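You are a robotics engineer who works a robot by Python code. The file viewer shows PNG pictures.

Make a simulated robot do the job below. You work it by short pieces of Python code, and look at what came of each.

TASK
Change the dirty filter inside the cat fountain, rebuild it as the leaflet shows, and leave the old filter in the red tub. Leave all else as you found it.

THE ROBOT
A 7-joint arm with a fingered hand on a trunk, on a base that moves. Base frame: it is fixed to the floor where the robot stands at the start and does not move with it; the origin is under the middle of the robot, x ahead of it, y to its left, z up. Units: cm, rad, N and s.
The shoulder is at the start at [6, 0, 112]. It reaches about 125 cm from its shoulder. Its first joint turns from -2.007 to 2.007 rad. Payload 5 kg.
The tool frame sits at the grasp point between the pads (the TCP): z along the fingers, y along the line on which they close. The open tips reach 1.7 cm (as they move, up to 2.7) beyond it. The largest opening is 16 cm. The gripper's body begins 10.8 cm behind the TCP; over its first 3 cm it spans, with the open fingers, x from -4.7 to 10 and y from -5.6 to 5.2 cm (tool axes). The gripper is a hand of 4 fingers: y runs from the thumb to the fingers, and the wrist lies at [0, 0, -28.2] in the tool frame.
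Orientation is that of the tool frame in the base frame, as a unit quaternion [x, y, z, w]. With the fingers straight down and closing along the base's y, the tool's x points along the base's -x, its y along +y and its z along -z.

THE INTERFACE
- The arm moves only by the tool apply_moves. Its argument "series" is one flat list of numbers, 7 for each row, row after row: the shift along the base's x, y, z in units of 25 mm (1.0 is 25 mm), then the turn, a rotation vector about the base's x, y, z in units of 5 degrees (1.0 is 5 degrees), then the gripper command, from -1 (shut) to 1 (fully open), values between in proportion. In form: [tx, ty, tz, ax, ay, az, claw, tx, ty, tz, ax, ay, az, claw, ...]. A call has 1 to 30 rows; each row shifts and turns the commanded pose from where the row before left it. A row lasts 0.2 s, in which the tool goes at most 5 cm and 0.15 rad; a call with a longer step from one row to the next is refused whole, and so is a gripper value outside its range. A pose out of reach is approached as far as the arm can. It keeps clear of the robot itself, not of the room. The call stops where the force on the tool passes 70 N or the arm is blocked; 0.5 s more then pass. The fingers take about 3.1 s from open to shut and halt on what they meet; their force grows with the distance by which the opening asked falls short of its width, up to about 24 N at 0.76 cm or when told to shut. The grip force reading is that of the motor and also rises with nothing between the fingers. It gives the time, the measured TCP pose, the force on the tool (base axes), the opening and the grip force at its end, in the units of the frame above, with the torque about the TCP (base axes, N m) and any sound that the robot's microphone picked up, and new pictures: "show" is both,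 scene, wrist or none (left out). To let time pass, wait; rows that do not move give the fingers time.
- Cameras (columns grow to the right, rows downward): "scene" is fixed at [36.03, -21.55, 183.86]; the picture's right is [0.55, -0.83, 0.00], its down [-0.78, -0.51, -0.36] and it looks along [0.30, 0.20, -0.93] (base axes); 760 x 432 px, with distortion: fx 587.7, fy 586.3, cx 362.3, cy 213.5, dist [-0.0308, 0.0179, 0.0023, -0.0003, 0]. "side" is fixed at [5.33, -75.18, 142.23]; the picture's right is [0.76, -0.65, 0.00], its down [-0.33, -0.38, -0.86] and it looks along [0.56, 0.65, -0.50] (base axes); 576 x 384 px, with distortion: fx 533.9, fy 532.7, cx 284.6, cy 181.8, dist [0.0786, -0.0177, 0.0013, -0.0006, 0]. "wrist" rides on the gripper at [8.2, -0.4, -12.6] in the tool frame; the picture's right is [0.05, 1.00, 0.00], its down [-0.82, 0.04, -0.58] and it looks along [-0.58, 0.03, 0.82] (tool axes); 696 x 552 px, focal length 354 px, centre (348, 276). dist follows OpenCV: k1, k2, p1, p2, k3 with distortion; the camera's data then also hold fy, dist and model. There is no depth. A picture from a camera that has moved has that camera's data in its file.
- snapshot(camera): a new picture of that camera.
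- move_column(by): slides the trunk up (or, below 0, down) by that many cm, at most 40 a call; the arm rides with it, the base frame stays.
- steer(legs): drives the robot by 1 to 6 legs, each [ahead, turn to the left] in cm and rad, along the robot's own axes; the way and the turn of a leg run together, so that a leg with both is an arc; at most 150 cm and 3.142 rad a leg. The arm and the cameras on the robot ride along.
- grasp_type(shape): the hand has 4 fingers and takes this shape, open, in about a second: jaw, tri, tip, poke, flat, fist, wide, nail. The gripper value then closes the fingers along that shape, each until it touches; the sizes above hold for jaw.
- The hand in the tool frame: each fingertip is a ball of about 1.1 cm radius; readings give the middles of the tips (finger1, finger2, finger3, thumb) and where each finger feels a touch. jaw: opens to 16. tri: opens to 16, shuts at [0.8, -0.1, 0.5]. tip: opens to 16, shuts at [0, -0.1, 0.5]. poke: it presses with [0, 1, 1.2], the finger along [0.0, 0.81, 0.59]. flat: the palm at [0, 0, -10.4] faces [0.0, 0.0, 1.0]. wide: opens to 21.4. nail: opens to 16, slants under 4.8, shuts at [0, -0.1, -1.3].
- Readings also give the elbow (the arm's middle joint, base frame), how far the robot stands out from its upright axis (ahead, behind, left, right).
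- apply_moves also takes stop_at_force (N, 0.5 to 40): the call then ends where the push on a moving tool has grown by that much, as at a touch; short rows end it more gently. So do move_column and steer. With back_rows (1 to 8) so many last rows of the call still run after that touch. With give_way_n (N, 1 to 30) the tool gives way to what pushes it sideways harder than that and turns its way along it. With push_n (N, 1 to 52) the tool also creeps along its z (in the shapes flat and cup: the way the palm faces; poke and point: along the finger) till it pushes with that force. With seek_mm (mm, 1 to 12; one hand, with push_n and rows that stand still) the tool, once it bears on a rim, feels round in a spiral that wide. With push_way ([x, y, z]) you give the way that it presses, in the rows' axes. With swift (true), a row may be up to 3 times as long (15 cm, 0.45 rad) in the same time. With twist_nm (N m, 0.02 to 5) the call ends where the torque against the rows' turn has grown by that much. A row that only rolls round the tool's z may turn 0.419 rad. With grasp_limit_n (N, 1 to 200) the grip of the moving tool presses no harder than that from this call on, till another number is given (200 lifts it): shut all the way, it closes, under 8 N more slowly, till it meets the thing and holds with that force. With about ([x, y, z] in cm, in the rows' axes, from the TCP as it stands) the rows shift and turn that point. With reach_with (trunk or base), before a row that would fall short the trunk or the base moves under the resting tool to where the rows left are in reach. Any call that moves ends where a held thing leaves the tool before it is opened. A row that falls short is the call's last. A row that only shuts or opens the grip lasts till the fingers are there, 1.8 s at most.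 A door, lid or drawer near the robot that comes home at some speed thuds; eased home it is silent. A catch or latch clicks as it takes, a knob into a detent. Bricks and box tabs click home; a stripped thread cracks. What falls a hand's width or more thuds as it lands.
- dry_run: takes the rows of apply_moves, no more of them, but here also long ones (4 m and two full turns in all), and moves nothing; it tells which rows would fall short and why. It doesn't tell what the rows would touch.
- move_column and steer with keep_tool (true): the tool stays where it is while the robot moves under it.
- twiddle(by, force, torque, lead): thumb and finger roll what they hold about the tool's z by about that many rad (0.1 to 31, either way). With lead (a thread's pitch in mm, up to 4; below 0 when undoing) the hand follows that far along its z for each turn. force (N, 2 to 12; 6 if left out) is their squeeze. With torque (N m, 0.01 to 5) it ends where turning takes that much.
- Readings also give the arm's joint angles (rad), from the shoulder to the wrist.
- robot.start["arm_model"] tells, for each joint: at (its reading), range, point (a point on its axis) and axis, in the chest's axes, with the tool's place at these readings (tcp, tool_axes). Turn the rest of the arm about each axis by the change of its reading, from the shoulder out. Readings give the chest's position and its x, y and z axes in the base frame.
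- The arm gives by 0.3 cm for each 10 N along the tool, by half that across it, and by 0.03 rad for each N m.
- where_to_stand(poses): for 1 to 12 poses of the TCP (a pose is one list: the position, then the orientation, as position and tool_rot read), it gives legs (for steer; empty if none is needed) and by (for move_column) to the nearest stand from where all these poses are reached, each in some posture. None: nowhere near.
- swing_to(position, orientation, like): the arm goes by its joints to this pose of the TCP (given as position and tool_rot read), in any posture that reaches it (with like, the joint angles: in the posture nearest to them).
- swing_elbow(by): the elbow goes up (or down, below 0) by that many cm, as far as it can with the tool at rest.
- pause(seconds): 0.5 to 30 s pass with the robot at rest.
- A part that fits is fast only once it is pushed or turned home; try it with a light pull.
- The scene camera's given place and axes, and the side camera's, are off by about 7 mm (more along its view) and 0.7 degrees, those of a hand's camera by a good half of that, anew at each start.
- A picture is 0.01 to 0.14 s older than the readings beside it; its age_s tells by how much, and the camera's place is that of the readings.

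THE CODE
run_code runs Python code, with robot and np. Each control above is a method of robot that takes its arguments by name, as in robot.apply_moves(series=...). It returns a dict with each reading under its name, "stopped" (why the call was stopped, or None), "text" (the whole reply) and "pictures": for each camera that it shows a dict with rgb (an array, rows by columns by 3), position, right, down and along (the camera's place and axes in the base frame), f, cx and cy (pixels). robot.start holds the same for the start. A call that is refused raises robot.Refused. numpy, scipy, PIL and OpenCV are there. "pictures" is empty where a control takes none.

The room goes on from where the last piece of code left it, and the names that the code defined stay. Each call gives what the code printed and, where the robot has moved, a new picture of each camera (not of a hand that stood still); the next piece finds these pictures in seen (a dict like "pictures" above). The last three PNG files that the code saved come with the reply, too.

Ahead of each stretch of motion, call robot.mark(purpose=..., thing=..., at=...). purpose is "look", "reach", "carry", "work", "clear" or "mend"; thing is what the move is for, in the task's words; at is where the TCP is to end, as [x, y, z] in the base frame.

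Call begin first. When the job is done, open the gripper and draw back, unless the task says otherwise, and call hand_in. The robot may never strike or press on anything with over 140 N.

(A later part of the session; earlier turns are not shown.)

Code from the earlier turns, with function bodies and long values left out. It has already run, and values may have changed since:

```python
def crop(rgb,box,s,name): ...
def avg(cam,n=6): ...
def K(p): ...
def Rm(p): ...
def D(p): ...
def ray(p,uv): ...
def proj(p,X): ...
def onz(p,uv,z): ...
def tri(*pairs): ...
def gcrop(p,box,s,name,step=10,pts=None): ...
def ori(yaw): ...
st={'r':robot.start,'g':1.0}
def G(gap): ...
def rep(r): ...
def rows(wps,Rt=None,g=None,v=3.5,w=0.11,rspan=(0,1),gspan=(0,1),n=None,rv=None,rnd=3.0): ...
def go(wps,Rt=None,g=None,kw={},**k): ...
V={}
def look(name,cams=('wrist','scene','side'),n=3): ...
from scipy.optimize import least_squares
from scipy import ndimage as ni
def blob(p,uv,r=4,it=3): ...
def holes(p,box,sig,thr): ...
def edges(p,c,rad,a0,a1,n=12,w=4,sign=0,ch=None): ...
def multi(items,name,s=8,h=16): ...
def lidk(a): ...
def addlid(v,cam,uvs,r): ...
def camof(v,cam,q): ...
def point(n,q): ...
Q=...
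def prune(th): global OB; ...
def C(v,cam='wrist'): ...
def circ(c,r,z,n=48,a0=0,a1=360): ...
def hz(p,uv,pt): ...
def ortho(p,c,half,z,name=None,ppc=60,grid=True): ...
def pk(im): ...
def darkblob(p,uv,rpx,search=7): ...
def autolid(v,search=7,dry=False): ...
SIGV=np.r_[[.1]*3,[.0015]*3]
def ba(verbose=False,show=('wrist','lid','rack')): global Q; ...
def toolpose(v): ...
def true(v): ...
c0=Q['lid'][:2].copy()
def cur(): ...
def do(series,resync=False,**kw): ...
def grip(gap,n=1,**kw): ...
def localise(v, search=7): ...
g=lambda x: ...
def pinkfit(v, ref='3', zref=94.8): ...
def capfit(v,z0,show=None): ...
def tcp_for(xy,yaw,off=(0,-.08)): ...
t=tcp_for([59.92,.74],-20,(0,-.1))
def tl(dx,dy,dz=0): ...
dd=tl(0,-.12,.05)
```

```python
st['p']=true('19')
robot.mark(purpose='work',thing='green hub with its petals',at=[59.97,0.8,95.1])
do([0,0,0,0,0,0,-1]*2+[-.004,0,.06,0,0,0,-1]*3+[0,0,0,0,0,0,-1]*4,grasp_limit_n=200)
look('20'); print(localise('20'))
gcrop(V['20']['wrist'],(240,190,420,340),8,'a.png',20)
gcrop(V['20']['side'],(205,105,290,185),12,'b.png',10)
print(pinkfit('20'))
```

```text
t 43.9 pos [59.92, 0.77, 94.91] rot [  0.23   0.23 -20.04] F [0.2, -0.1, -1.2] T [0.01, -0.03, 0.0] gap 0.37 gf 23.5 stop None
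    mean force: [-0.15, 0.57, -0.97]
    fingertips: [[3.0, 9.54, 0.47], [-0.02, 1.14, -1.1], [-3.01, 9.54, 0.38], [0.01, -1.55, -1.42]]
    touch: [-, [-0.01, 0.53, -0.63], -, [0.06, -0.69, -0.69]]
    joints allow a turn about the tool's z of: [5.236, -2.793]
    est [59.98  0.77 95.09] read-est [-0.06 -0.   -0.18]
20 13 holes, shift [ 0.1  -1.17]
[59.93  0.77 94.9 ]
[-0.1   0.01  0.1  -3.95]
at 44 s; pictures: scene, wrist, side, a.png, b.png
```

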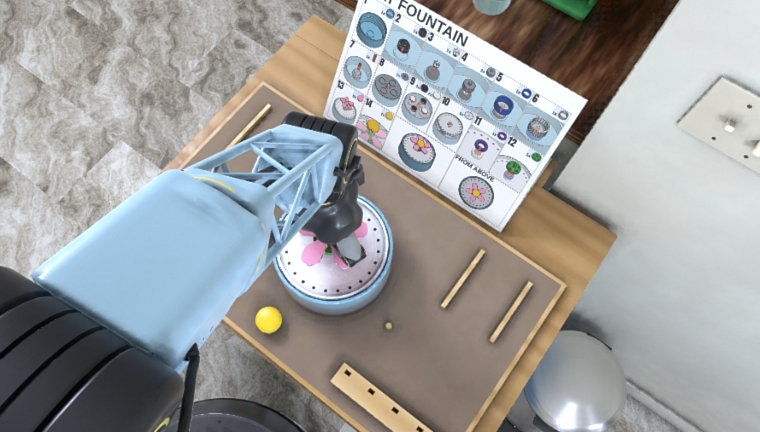

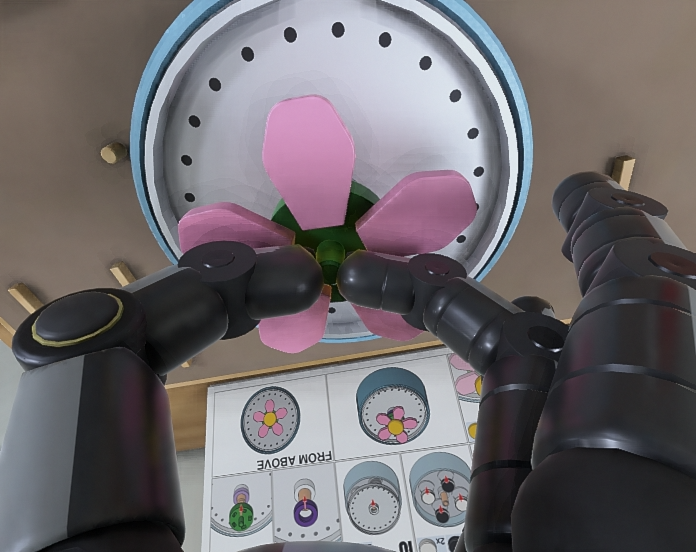

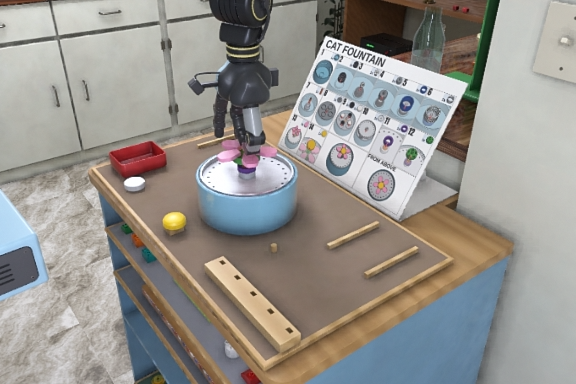

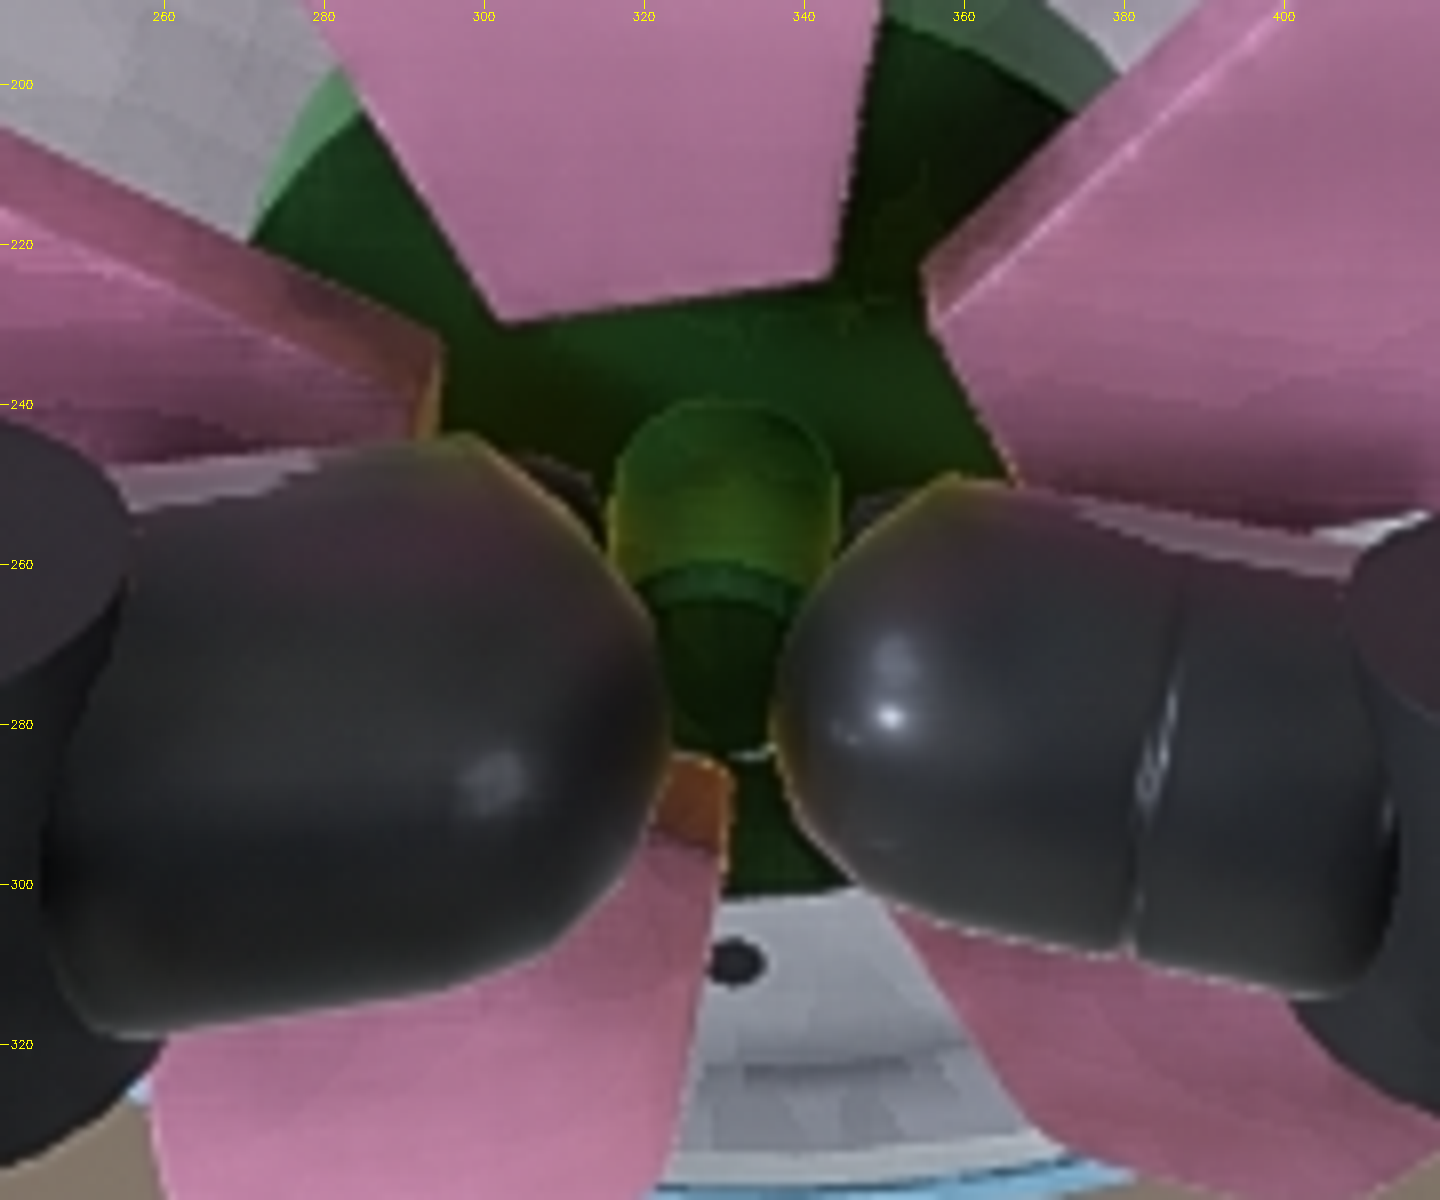

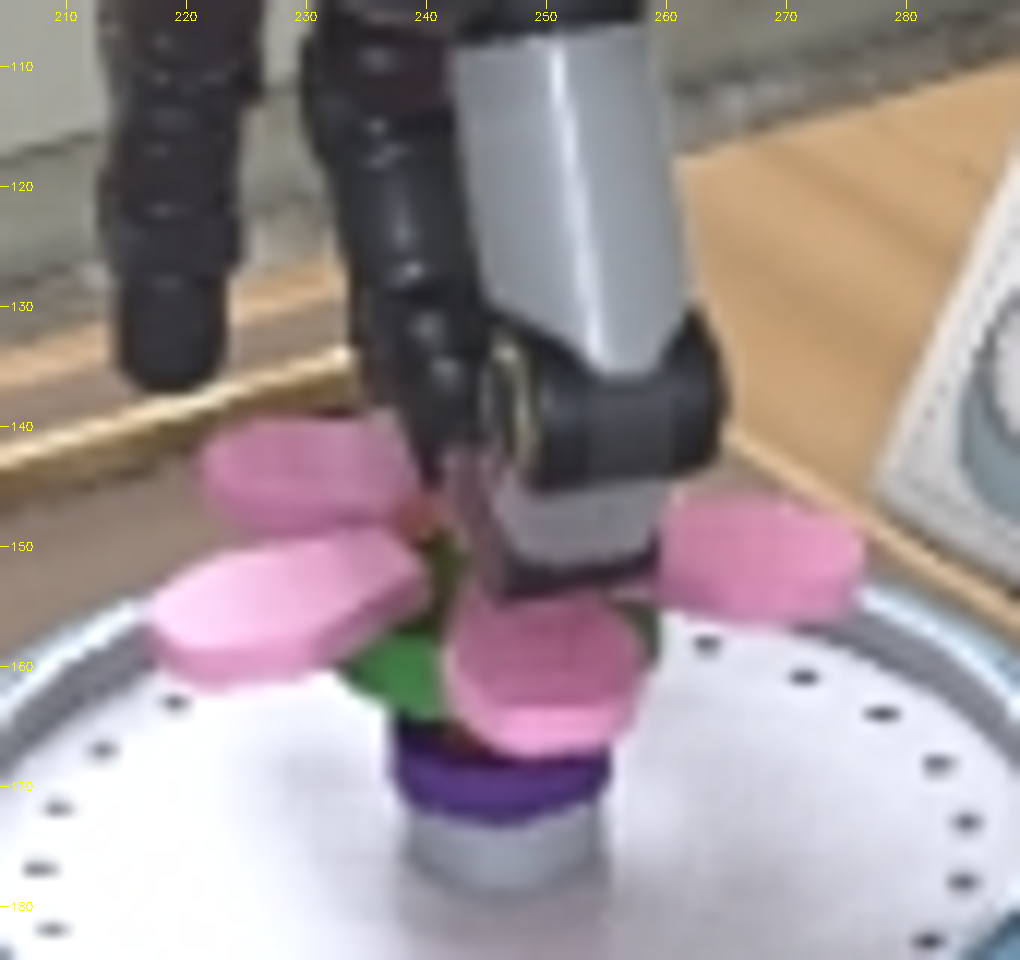

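```python
st['p']=true('20')+[0,0,.1]
for i in range(3):
    r=do([0,.01,.075,0,0,0,-1]*2+[0,0,0,0,0,0,-1]*3)
    nm='21_%d'%i; look(nm,('wrist','side'),2); print(localise(nm),Q['v'+nm],pinkfit(nm))
    if 'pop' in r['text'] or r['stopped'] or r['finger_gap']<.05: break
gcrop(V[nm]['wrist'],(240,190,420,340),8,'a.png',20)
gcrop(V[nm]['side'],(190,105,305,205),10,'b.png',10)
```

```text
t 45.0 pos [59.84, 0.73, 95.28] rot [  0.23   0.23 -20.04] F [0.3, -0.3, -1.8] T [-0.02, 0.01, -0.01] gap 0.19 gf 24.0 stop None
    mean force: [-0.03, -0.16, -0.99]
    fingertips: [[3.0, 9.54, 0.47], [0.05, 1.1, -1.2], [-3.01, 9.54, 0.38], [0.01, -1.54, -1.37]]
    touch: [-, [-0.03, 0.38, -0.17], -, [0.08, -0.75, -0.41]]
    joints allow a turn about the tool's z of: [5.236, -2.793]
    est [59.93  0.82 95.37] read-est [-0.09 -0.09 -0.09]
21_0 14 holes, shift [-2.02 -1.51]
[59.94  0.76 95.32] [ 0.1   0.08 -0.04  0.   -0.    0.  ] [-0.09 -0.07  0.21 -4.44]
t 46.1 pos [59.8, 0.7, 95.65] rot [  0.23   0.23 -20.04] F [-0.8, -1.0, -3.9] T [0.02, 0.0, -0.03] gap 0.12 gf 24.2 stop None
    mean force: [0.32, 0.3, -3.92]
    fingertips: [[3.0, 9.54, 0.47], [-0.03, 1.16, -1.09], [-3.01, 9.54, 0.38], [0.01, -1.54, -1.37]]
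    touch: [-, [0.01, 0.35, -0.27], -, [-0.03, -0.78, -0.33]]
    joints allow a turn about the tool's z of: [5.236, -2.793]
    est [59.93  0.87 95.75] read-est [-0.13 -0.17 -0.1 ]
21_1 7 holes, shift [-4.16 -3.39]
[60.    0.83 95.42] [ 0.23  0.15 -0.19 -0.   -0.    0.  ] [-0.05  0.01  0.4  -4.32]
t 47.2 pos [60.0, 0.8, 96.15] rot [  0.23   0.12 -20.04] F [-0.2, -0.9, -4.2] T [-0.01, -0.01, 0.01] gap 0.12 gf 24.5 stop None
    mean force: [-0.13, 0.05, -3.59]
    fingertips: [[3.0, 9.54, 0.47], [-0.03, 1.16, -1.09], [-3.01, 9.54, 0.38], [0.01, -1.54, -1.37]]
    touch: [-, [0.03, 0.39, -0.19], -, [0.01, -0.79, -0.25]]
    joints allow a turn about the tool's z of: [5.236, -2.793]
    est [59.93  0.92 96.12] read-est [ 0.07 -0.12  0.03]
21_2 3 holes, shift [-0.3   3.14]
too few
[60.04  0.81 96.08] [0. 0. 0. 0. 0. 0.] [-0.01  0.01  1.09 -4.2 ]
at 47 s; pictures: scene, wrist, side, a.png, b.png
```

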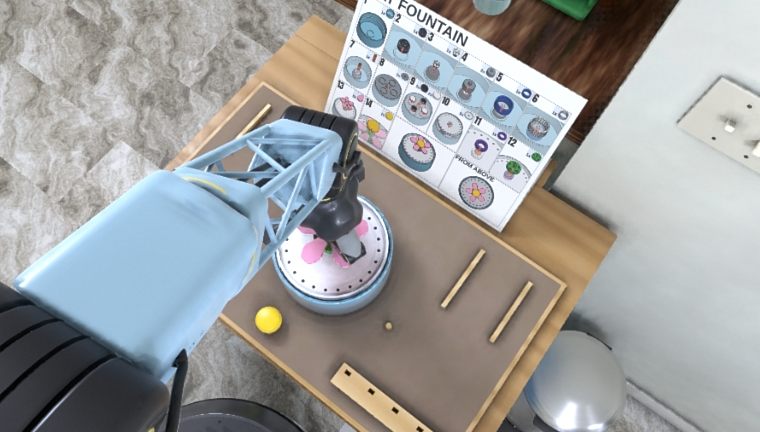

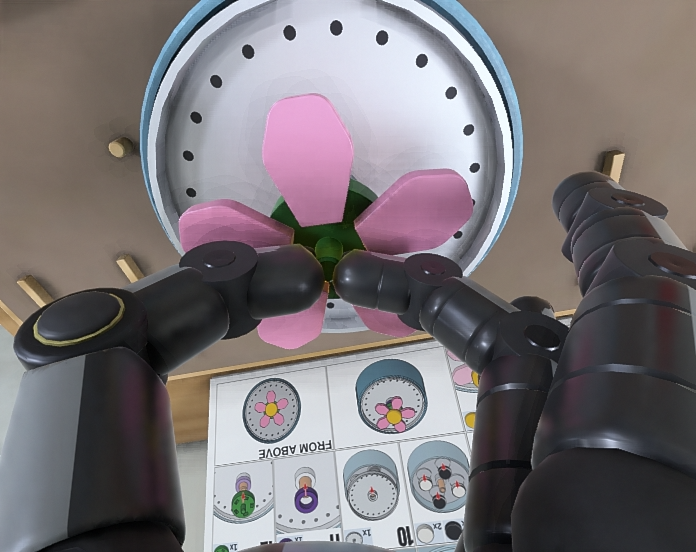

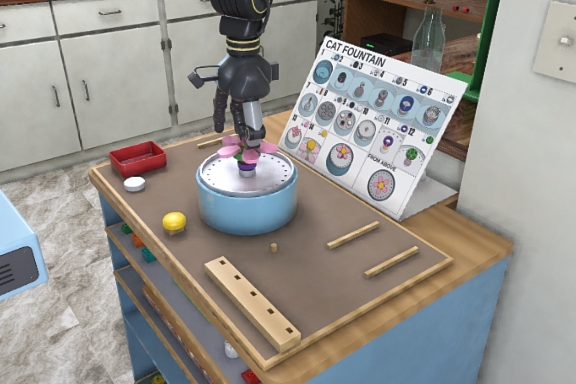

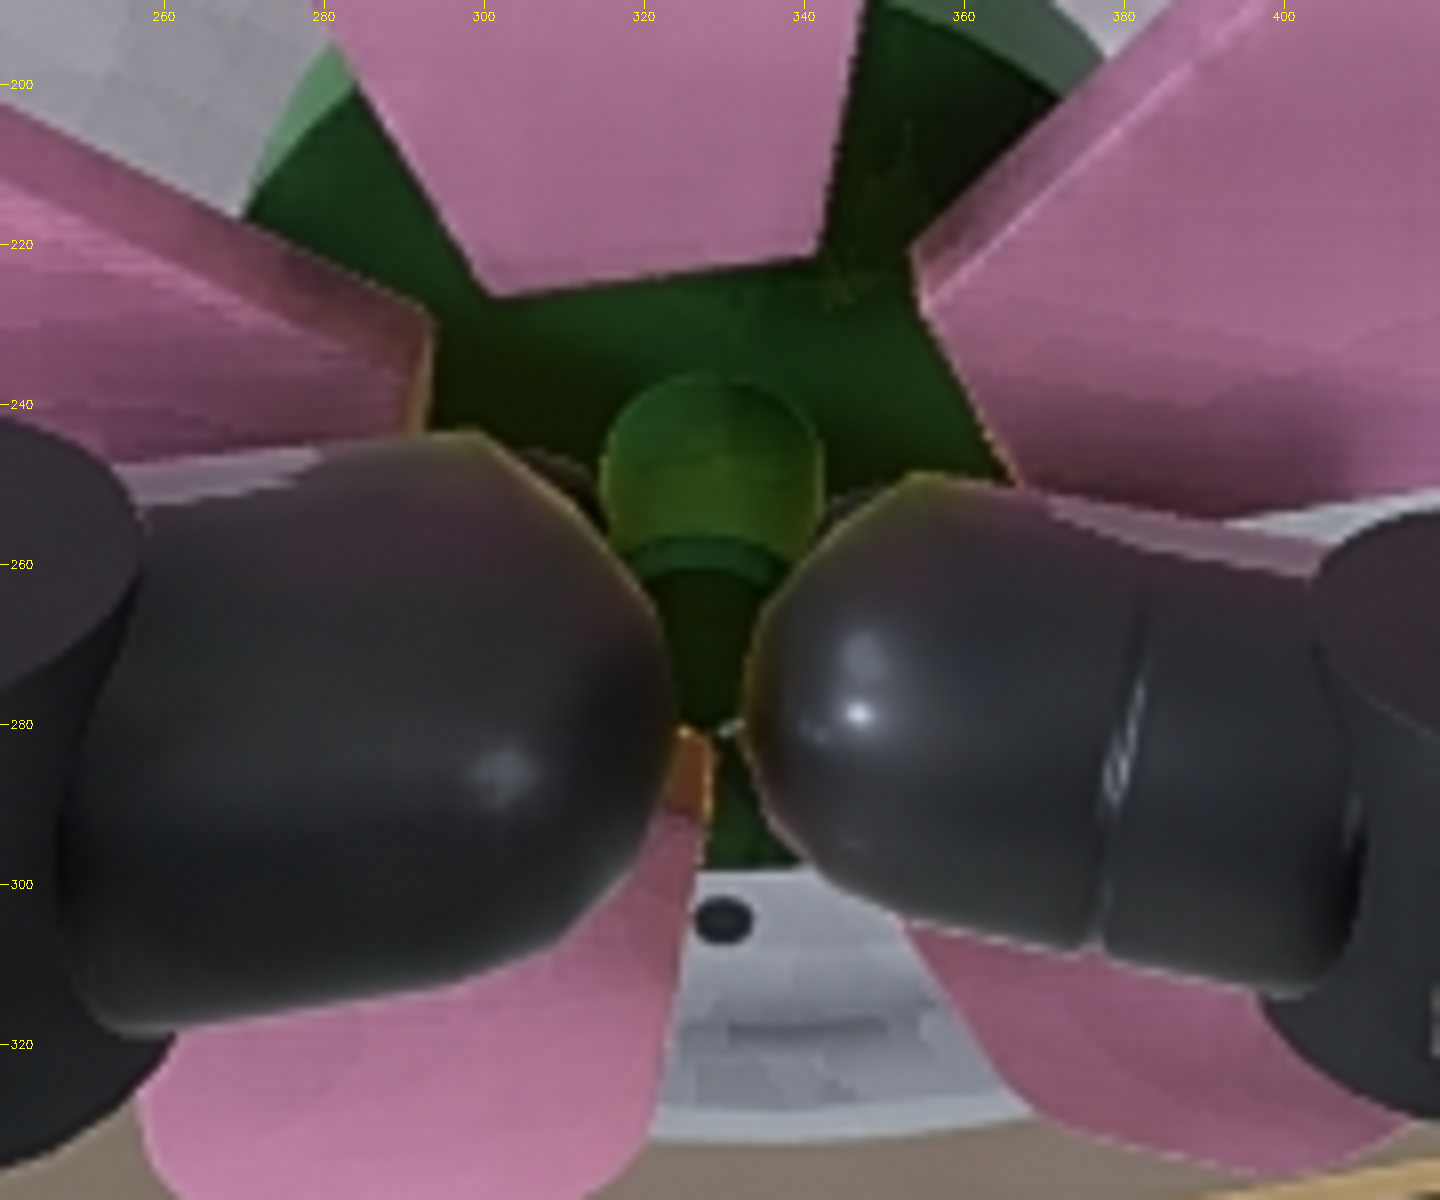

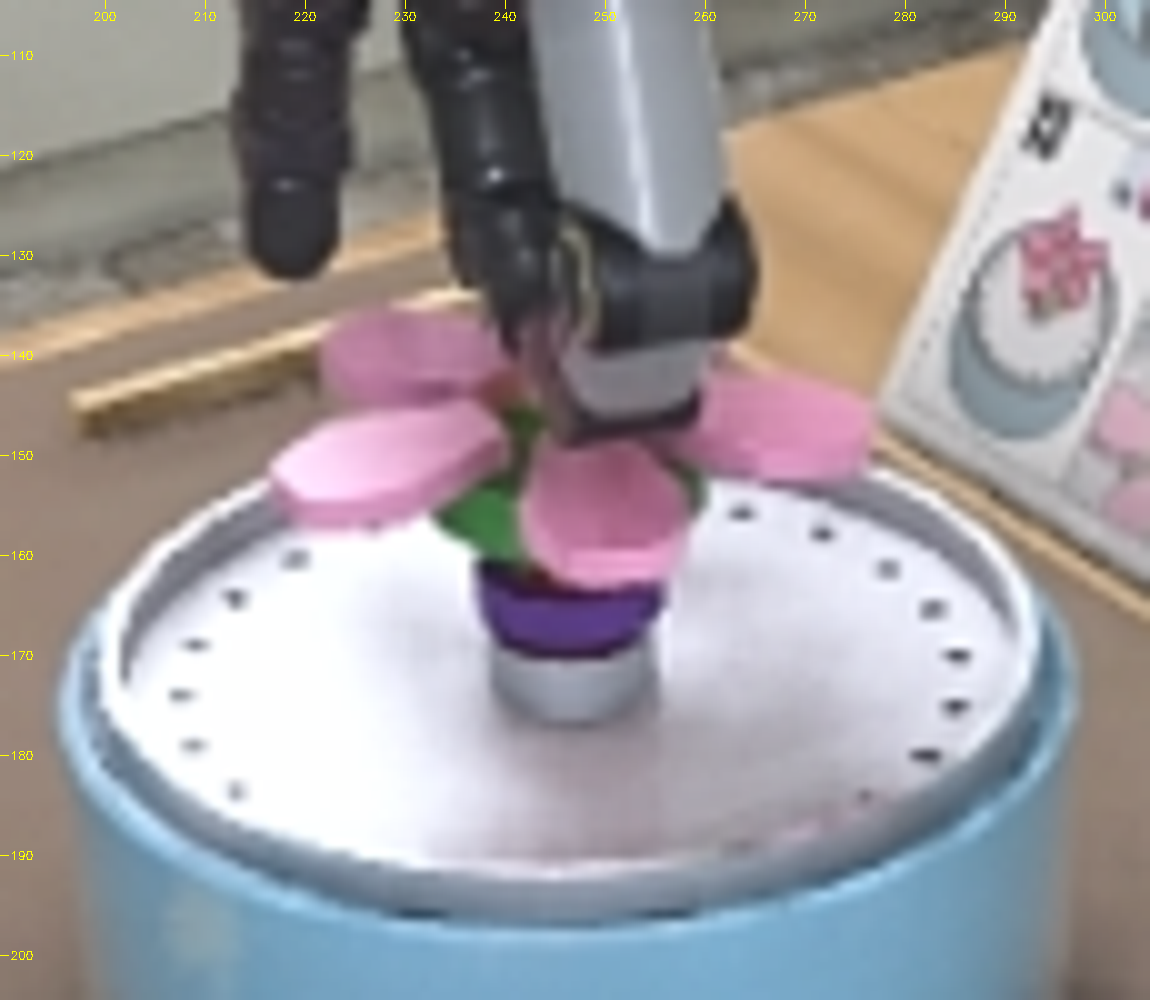

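```python
st['p']=(st['p']+toolpose(nm)[0])/2
robot.mark(purpose='mend',thing='pump and tube under the hub',at=[59.95,0.83,94.7])
go([[59.95,0.83,94.95]],n=6,kw=dict(stop_at_force=8))
look('22',('wrist','side'),2); print(localise('22'),Q['v22'],pinkfit('22'))
gcrop(V['22']['side'],(190,105,305,205),10,'b.png',10)
```

```text
t 49.0 pos [59.91, 0.73, 95.57] rot [  0.23   0.23 -20.04] F [0.2, -0.2, -1.1] T [-0.04, -0.03, 0.0] gap 0.12 gf 23.7 stop stopped in row 5: the force on the tool changed by as much as was asked; the commanded pose now lies on the row's line, as far along as the tool got
    fingertips: [[3.0, 9.54, 0.47], [-0.03, 1.16, -1.09], [-3.01, 9.54, 0.38], [0.01, -1.54, -1.37]]
    touch: [-, [0.02, 0.36, -0.21], -, [0.0, -0.8, -0.23]]
    joints allow a turn about the tool's z of: [5.236, -2.793]
    stopped in row 5: the force on the tool changed by as much as was asked; the commanded pose now lies on the row's line, as far along as the tool got
    est [59.91  0.73 95.57] read-est [0. 0. 0.]
22 12 holes, shift [-3.27 -3.  ]
[60.06  0.82 95.38] [ 0.19  0.12 -0.2  -0.   -0.    0.  ] [ 0.    0.    0.34 -4.27]
at 49 s; pictures: scene, wrist, side, b.png
```

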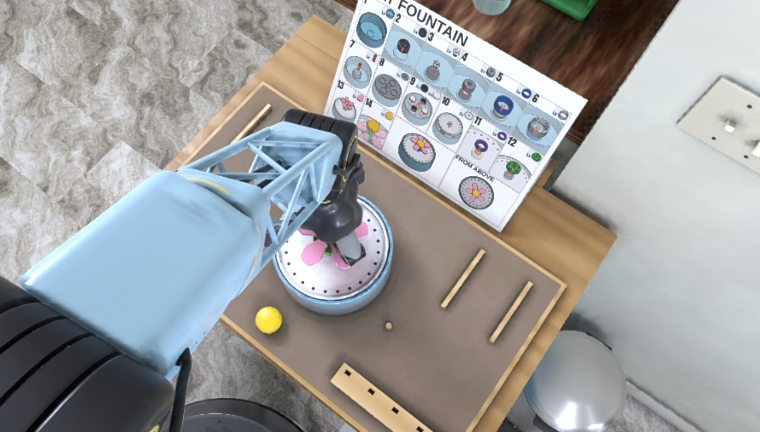

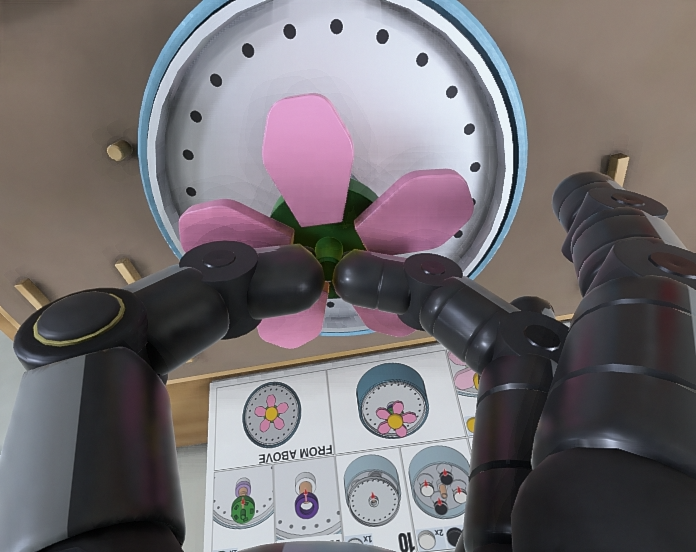

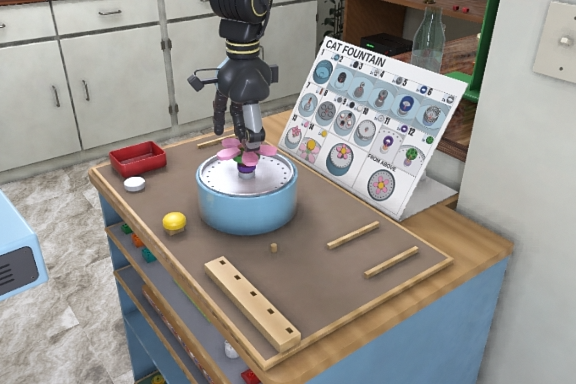

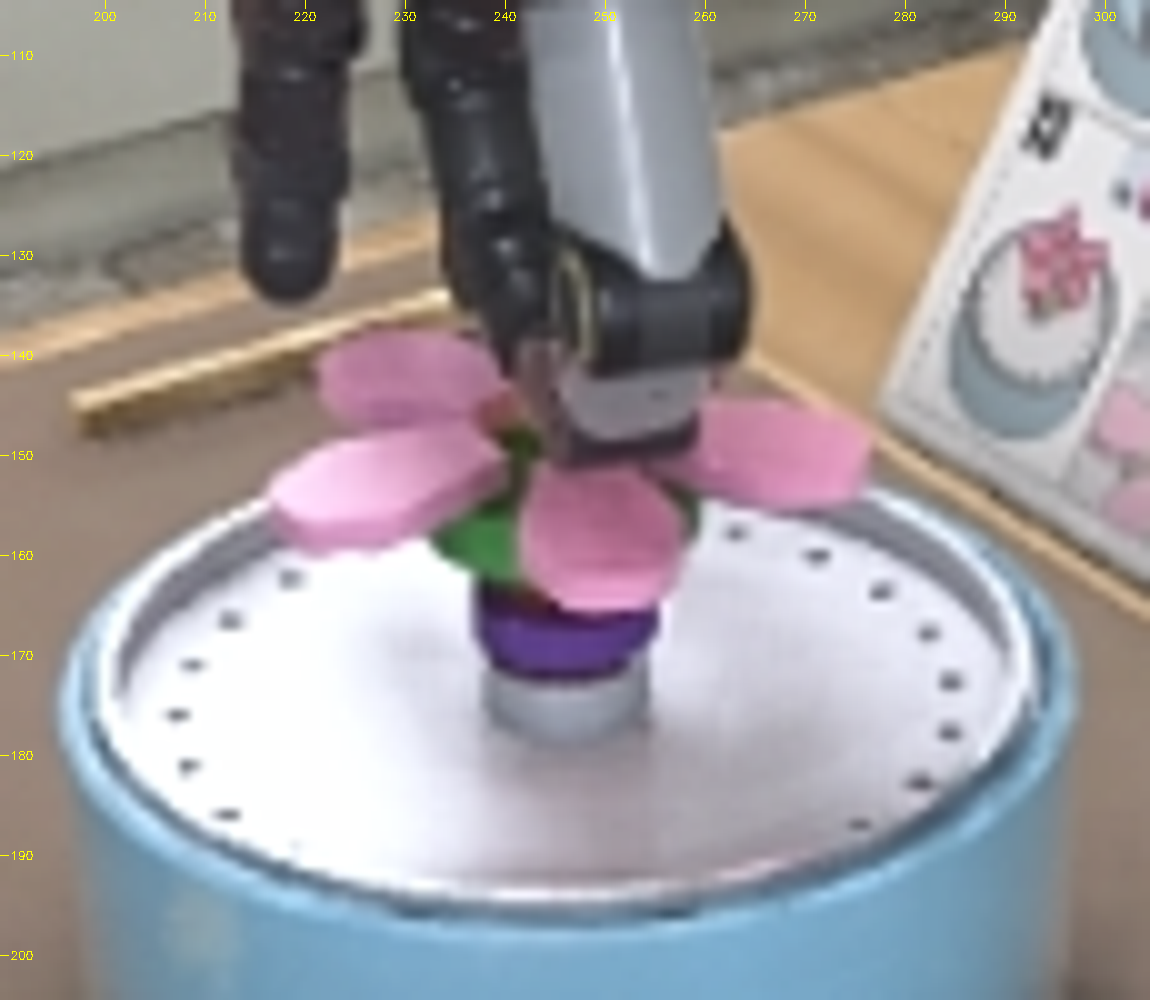

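```python
def rimpts(v,rr=10.0,z=89.9):
    p=C(v); f=p['rgb'].astype(float); bl=(f[...,2]-f[...,0])/(f[...,2]+f[...,0]+10); out=[]
    cc=proj(p,[c0[0],c0[1],z])[0]
    for X_ in circ(c0,rr,z,91)[:-1]:
        u=proj(p,X_)[0]
        if not(14<u[0]<682 and 14<u[1]<538): continue
        # only where the top edge is the outline
        dcam=p['position'][:2]-X_[:2]
        if dcam@(X_[:2]-c0)>-1: continue
        d=(u-cc)/np.linalg.norm(u-cc); s=np.arange(-12,12,.1); q=u+s[:,None]*d; val=ni.map_coordinates(bl,[q[:,1],q[:,0]],order=1)
        g=ni.gaussian_filter1d(val,7,order=1); i=np.argmin(g)
        if 25<i<215 and val[i-20]>.1 and val[i+22]<-.06: out.append(q[i])
    return np.array(out)
def rimfit(v,z=89.9):
    U=rimpts(v); p=C(v); X_=np.array([onz(p,u,z) for u in U])
    s=least_squares(lambda q:np.hypot(X_[:,0]-q[0],X_[:,1]-q[1])-q[2],[60,.7,10],loss='soft_l1',f_scale=.02); return s.x,len(U),np.abs(s.fun).mean()
for v in ['2','3','7','9','13','16','17','19','20','21_0','21_1','22']: print(v,*rimfit(v))
def pegc(v):
    p=C(v); u=proj(p,Q['peg'])[0]; return u
multi([(V[v]['wrist'],pegc(v)) for v in ['16','17','19','20','21_1','22']],'a.png',7,18)
rep(robot.pause(seconds=1.0))
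```

```text
2 [59.81  0.69 10.15] 68 0.014297243479229907
3 [59.83  0.71 10.13] 46 0.008092662219512894
7 [59.83  0.73 10.13] 51 0.010585932340465294
9 [59.84  0.73 10.12] 36 0.00901787240545652
13 [59.81  0.72 10.13] 41 0.008238847925809674
16 [59.81  0.74 10.13] 40 0.008737070795670876
17 [59.81  0.73 10.11] 42 0.008847409022874
19 [59.8   0.74 10.11] 41 0.01012249749419464
20 [59.82  0.75 10.11] 43 0.012615259115884734
21_0 [59.86  0.76 10.11] 44 0.011029678967975272
21_1 [59.87  0.9  10.  ] 30 0.013160572684850002
22 [59.9   0.84 10.  ] 30 0.012007307603673507
t 50.0 pos [59.9, 0.72, 95.57] rot [  0.23   0.23 -20.04] F [-0.7, 0.4, -1.8] T [0.02, 0.0, 0.0] gap 0.12 gf 24.9 stop None
    mean force: [-0.38, -0.38, -1.85]
    fingertips: [[3.0, 9.54, 0.47], [-0.03, 1.16, -1.09], [-3.01, 9.54, 0.38], [0.01, -1.54, -1.37]]
    touch: [-, [0.05, 0.37, -0.23], -, [-0.02, -0.77, -0.28]]
at 50 s; pictures: scene, wrist, side, a.png
```

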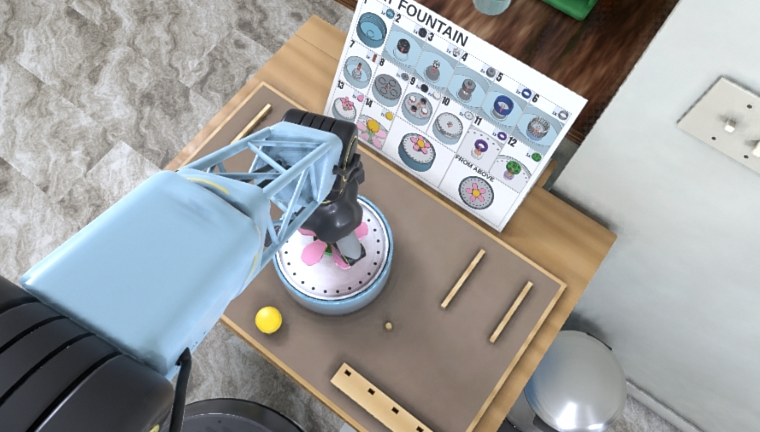

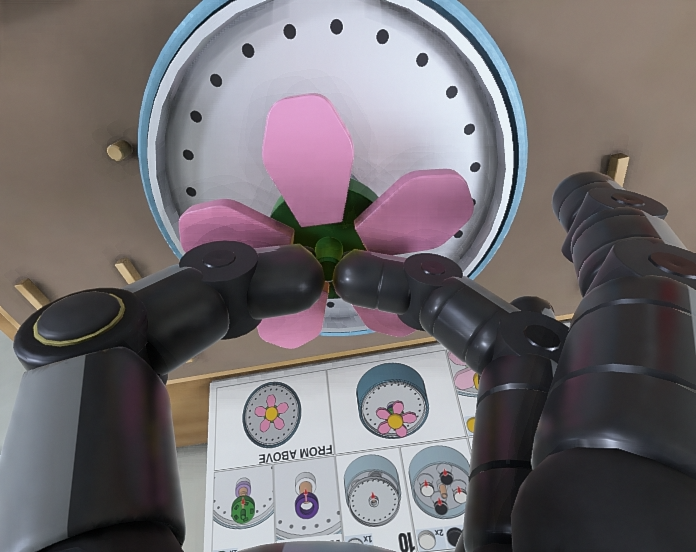

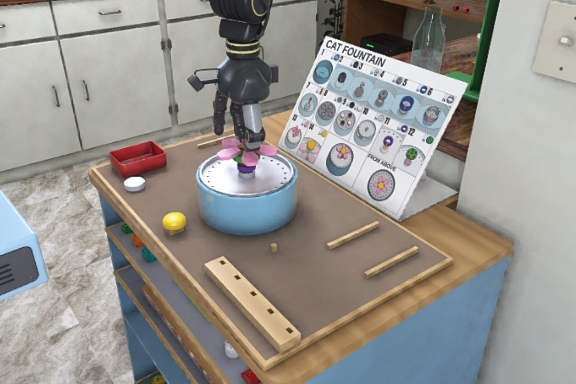

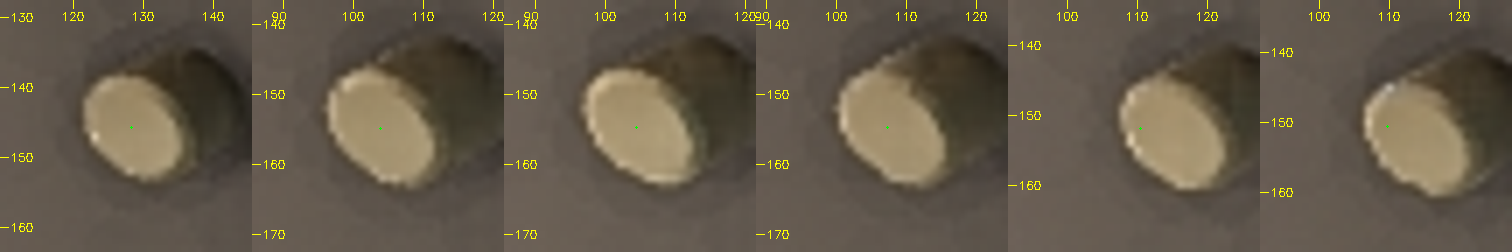

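```python
refv=['2','3','7','9','13','16','17','19']
UU={v:rimpts(v) for v in refv}
def fr(q): return np.concatenate([[np.linalg.norm(onz(C_,u,q[3])[:2]-q[:2])-q[2] for u in UU[v]] for v,C_ in [(v,C(v)) for v in refv]])
RIM=least_squares(fr,[59.9,.7,10.1,89.8],loss='soft_l1',f_scale=.02).x; print(RIM.round(3).tolist())
def locrim(v):
    Q['v'+v]=np.zeros(6); U=rimpts(v,RIM[2],RIM[3])
    if len(U)<8: print('few rim points',len(U)); return toolpose(v)[0]
    def f(e):
        q=dict(Q); q['v'+v]=e; p=camof(v,'wrist',q); return np.r_[[(np.linalg.norm(onz(p,u,RIM[3])[:2]-RIM[:2])-RIM[2])/.02 for u in U],e/SIGV]
    Q['v'+v]=least_squares(f,np.zeros(6),x_scale=SIGV,loss='soft_l1').x; return true(v)
def lidpose(v,z0=None):
    p=C(v); ob=[]
    l=Q['lid'].copy()
    for k in range(24):
        X_=point(('lid',k),Q); X_[2]=l[2] if z0 is None else z0; uv=proj(p,X_)[0]; b=darkblob(p,uv,.29*p['f']/((X_-p['position'])@p['along']),9)
        if b is not None: ob.append((k,b))
    def f(q): return np.concatenate([proj(p,point(('lid',k),{'lid':np.r_[q[:3],l[3],q[3]]}))[0]-b for k,b in ob])
    s=least_squares(f,np.r_[l[:3],l[4]],loss='soft_l1',f_scale=.4); return (s.x-np.r_[l[:3],l[4]])*[1,1,1,57.3],len(ob)
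for v in ['19','20','21_0','21_1','21_2','22']: print(v,locrim(v),lidpose(v),pinkfit(v))
```

```text
[59.883, 0.714, 10.209, 89.736]
19 [60.02  0.78 94.65] (array([ 0.01, -0.  ,  0.01, -0.15]), 13) [ 0.    0.03 -0.02 -4.  ]
20 [59.93  0.76 94.91] (array([-0.01, -0.01,  0.01, -0.13]), 13) [-0.11 -0.    0.11 -4.05]
21_0 [59.9   0.73 95.32] (array([-0.04, -0.02,  0.  , -0.15]), 14) [-0.14 -0.09  0.26 -4.6 ]
21_1 [59.86  0.7  95.64] (array([-0.15, -0.14,  0.25, -0.21]), 14) [-0.19 -0.11  0.62 -4.41]
21_2 [60.    0.77 96.04] (array([-0.01, -0.06,  0.65, -0.15]), 13) [-0.05 -0.03  1.05 -4.22]
22 [59.89  0.73 95.59] (array([-0.17, -0.08,  0.21, -0.24]), 12) [-0.16 -0.08  0.56 -4.45]
at 50 s; pictures: none, as the robot has not moved
```

```python
st['p']=true('22')
ser=[.04,.025,.06,0,0,0,-1, .028,.017,0,0,0,0,-1, 0,0,0,0,0,0,-1]+[0,0,-.05,0,0,0,-1]*7
do(ser,stop_at_force=8)
v='23'; look(v,('wrist','side'),2); print(locrim(v),lidpose(v),pinkfit(v))
```

```text
t 52.3 pos [60.19, 0.93, 95.04] rot [  0.23   0.23 -20.04] F [0.6, -0.5, 1.8] T [-0.02, 0.0, -0.02] gap 0.13 gf 23.3 stop None
    fingertips: [[3.0, 9.54, 0.47], [-0.03, 1.16, -1.09], [-3.01, 9.54, 0.38], [0.01, -1.54, -1.37]]
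    touch: [-, [-0.01, 0.37, -0.19], -, [-0.07, -0.85, -0.29]]
    joints allow a turn about the tool's z of: [5.236, -2.793]
    est [60.06  0.84 94.86] read-est [0.13 0.09 0.18]
[60.14  0.87 95.11] (array([ 0.02, -0.01,  0.01, -0.16]), 14) [ 0.11  0.03 -0.06 -4.45]
at 52 s; pictures: scene, wrist, side
```

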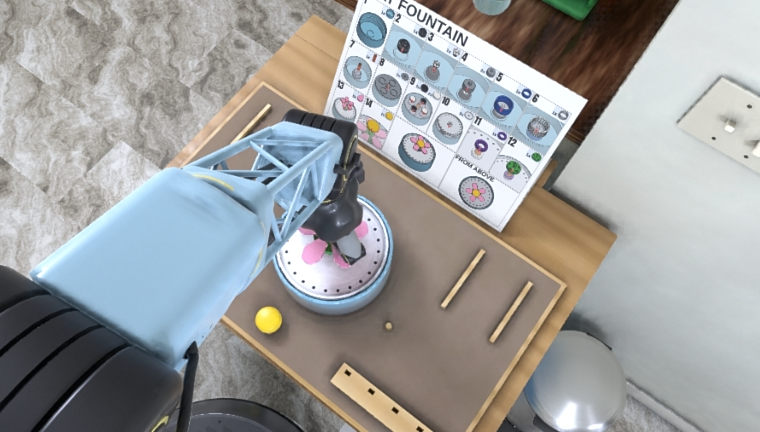

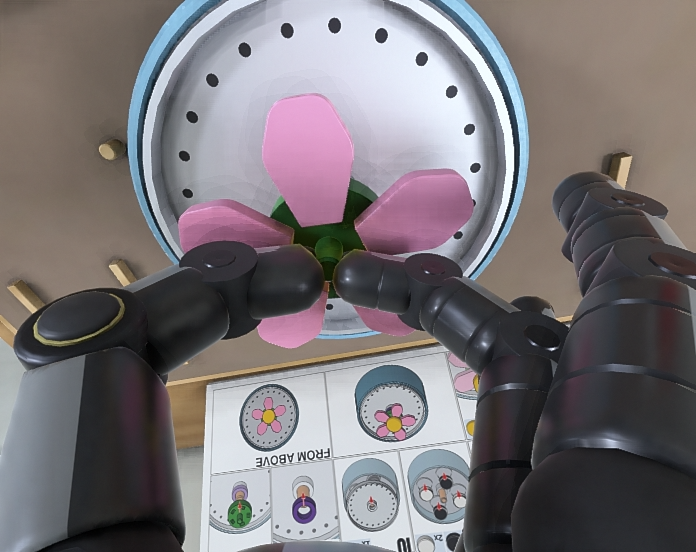

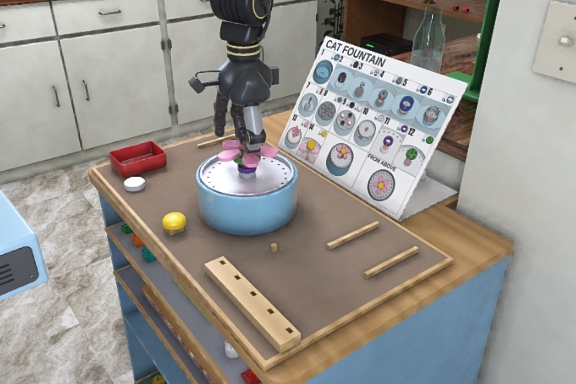

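```python
st['p']=true('23')
do([-.018,0,.02,0,0,.43,-1]*2)
r=do([0,0,0,0,0,0,-1]*10,push_n=18,resync=True)
v='24'; look(v,('wrist','side'),2); print(locrim(v),lidpose(v),pinkfit(v))
gcrop(V[v]['wrist'],(240,190,420,340),8,'a.png',20)
```

```text
t 52.9 pos [59.92, 0.83, 95.14] rot [  0.23   0.11 -15.98] F [-0.1, 0.5, 0.6] T [0.03, 0.01, 0.01] gap 0.13 gf 24.5 stop None
    fingertips: [[3.0, 9.54, 0.47], [-0.03, 1.16, -1.09], [-3.01, 9.54, 0.38], [0.01, -1.54, -1.37]]
    touch: [-, [0.0, 0.4, -0.19], -, [0.03, -0.79, -0.31]]
    joints allow a turn about the tool's z of: [5.236, -2.793]
    est [60.05  0.87 95.21] read-est [-0.13 -0.04 -0.07]
t 55.0 pos [60.05, 0.91, 94.99] rot [  0.    0.  -15.4] F [-0.5, 0.4, 12.3] T [-0.03, -0.01, -0.03] gap 0.27 gf 23.5 stop None
    mean force: [-0.45, -0.21, 11.62]
    fingertips: [[3.0, 9.54, 0.47], [-0.04, 1.15, -1.21], [-3.01, 9.54, 0.38], [0.01, -1.54, -1.37]]
    touch: [-, [0.08, 0.39, -0.23], -, [-0.01, -0.83, -0.24]]
    joints allow a turn about the tool's z of: [5.236, -2.793]
    est [60.05  0.91 94.99] read-est [0. 0. 0.]
[60.06  0.87 94.93] (array([ 0.02, -0.  ,  0.02, -0.07]), 13) [ 0.03  0.02 -0.12 -0.08]
at 55 s; pictures: scene, wrist, side, a.png
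```

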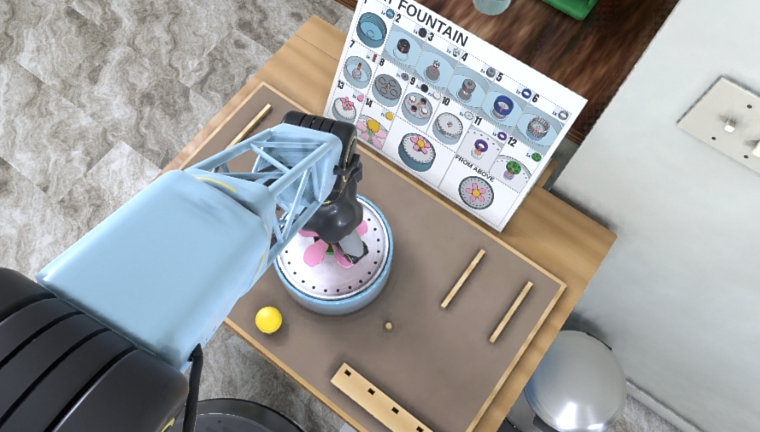

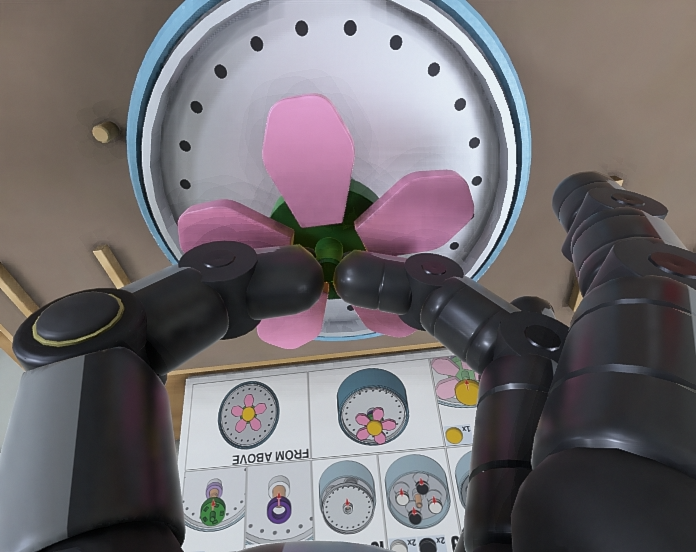

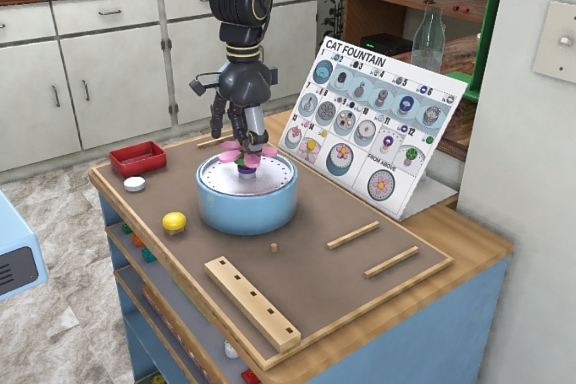

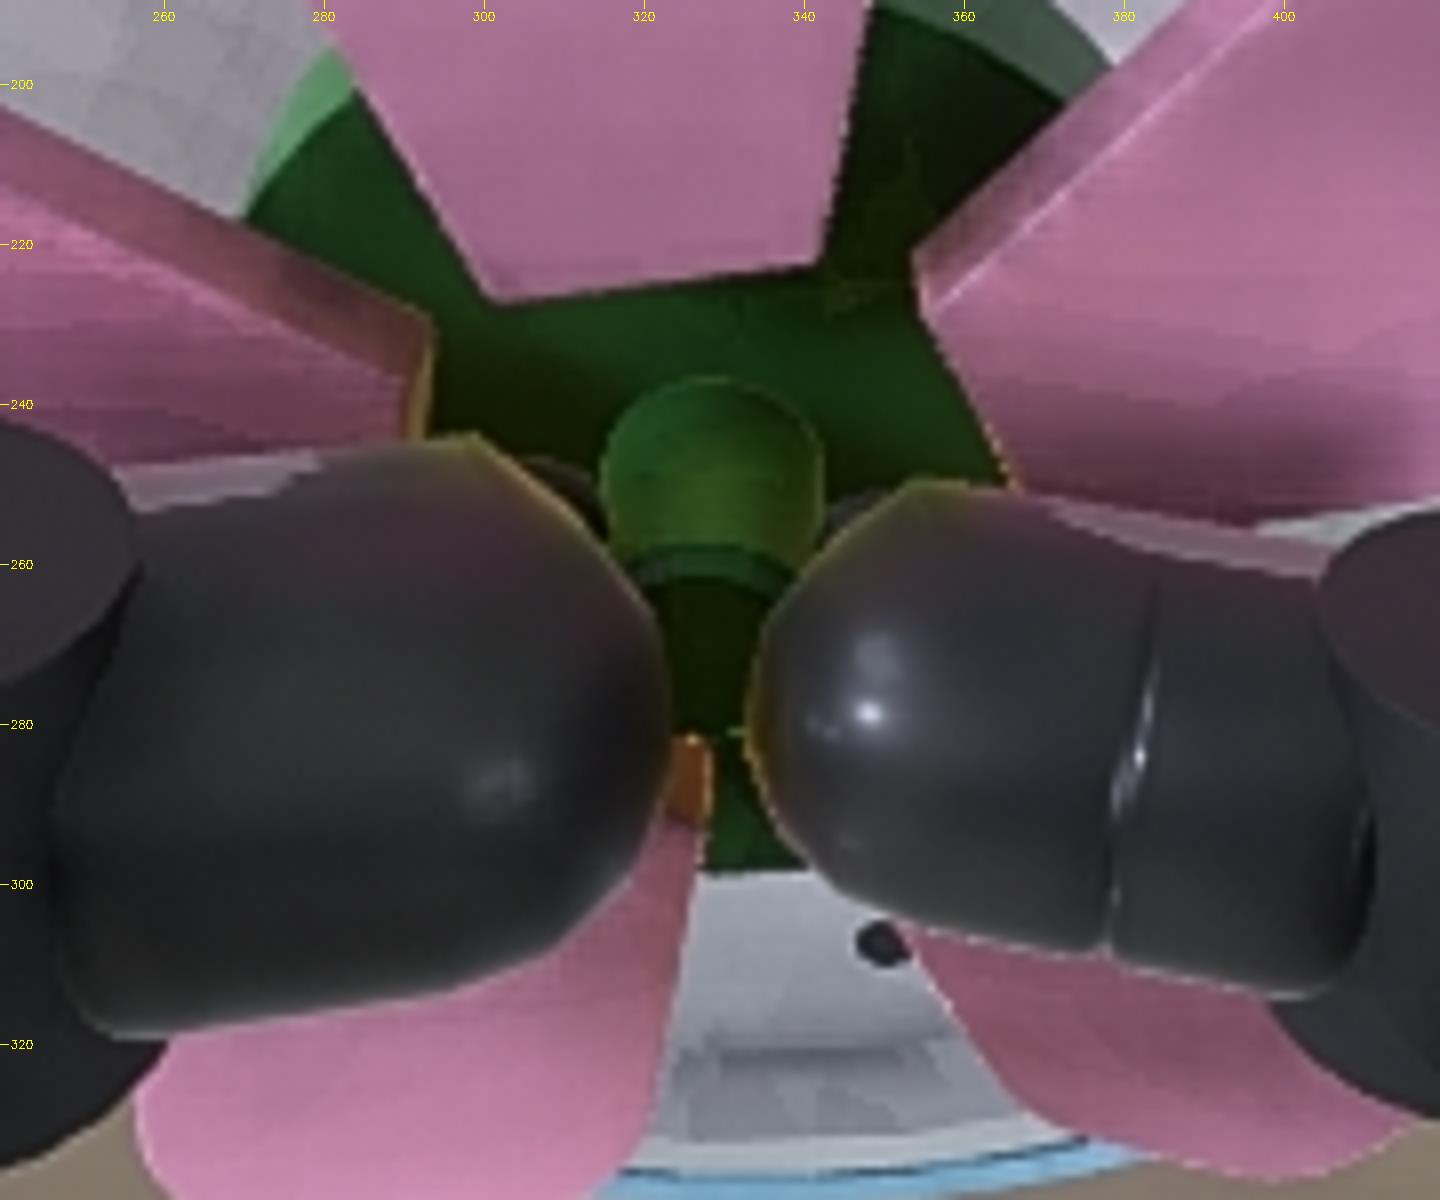

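```python
r=do([0,0,-.05,0,0,0,-1]*3+[0,0,0,0,0,0,-1]*4)
v='25'; look(v,('wrist',),2); print(locrim(v),lidpose(v),pinkfit(v))
```

```text
t 56.5 pos [60.02, 0.93, 94.79] rot [  0.    -0.11 -15.4 ] F [0.6, -0.3, 21.2] T [-0.01, 0.05, -0.01] gap 0.46 gf 24.0 stop None
    mean force: [-0.34, -0.23, 21.16]
    fingertips: [[3.0, 9.54, 0.47], [-0.02, 1.1, -1.32], [-3.01, 9.54, 0.38], [0.04, -1.46, -1.47]]
    touch: [-, [0.03, 0.41, -0.2], -, [-0.03, -0.67, -0.47]]
    joints allow a turn about the tool's z of: [5.236, -2.793]
    est [60.05  0.91 94.61] read-est [-0.03  0.02  0.18]
[60.04  0.87 94.82] (array([ 0.02, -0.  ,  0.01, -0.15]), 13) [ 0.01  0.04 -0.1  -0.05]
at 57 s; pictures: scene, wrist, side
```

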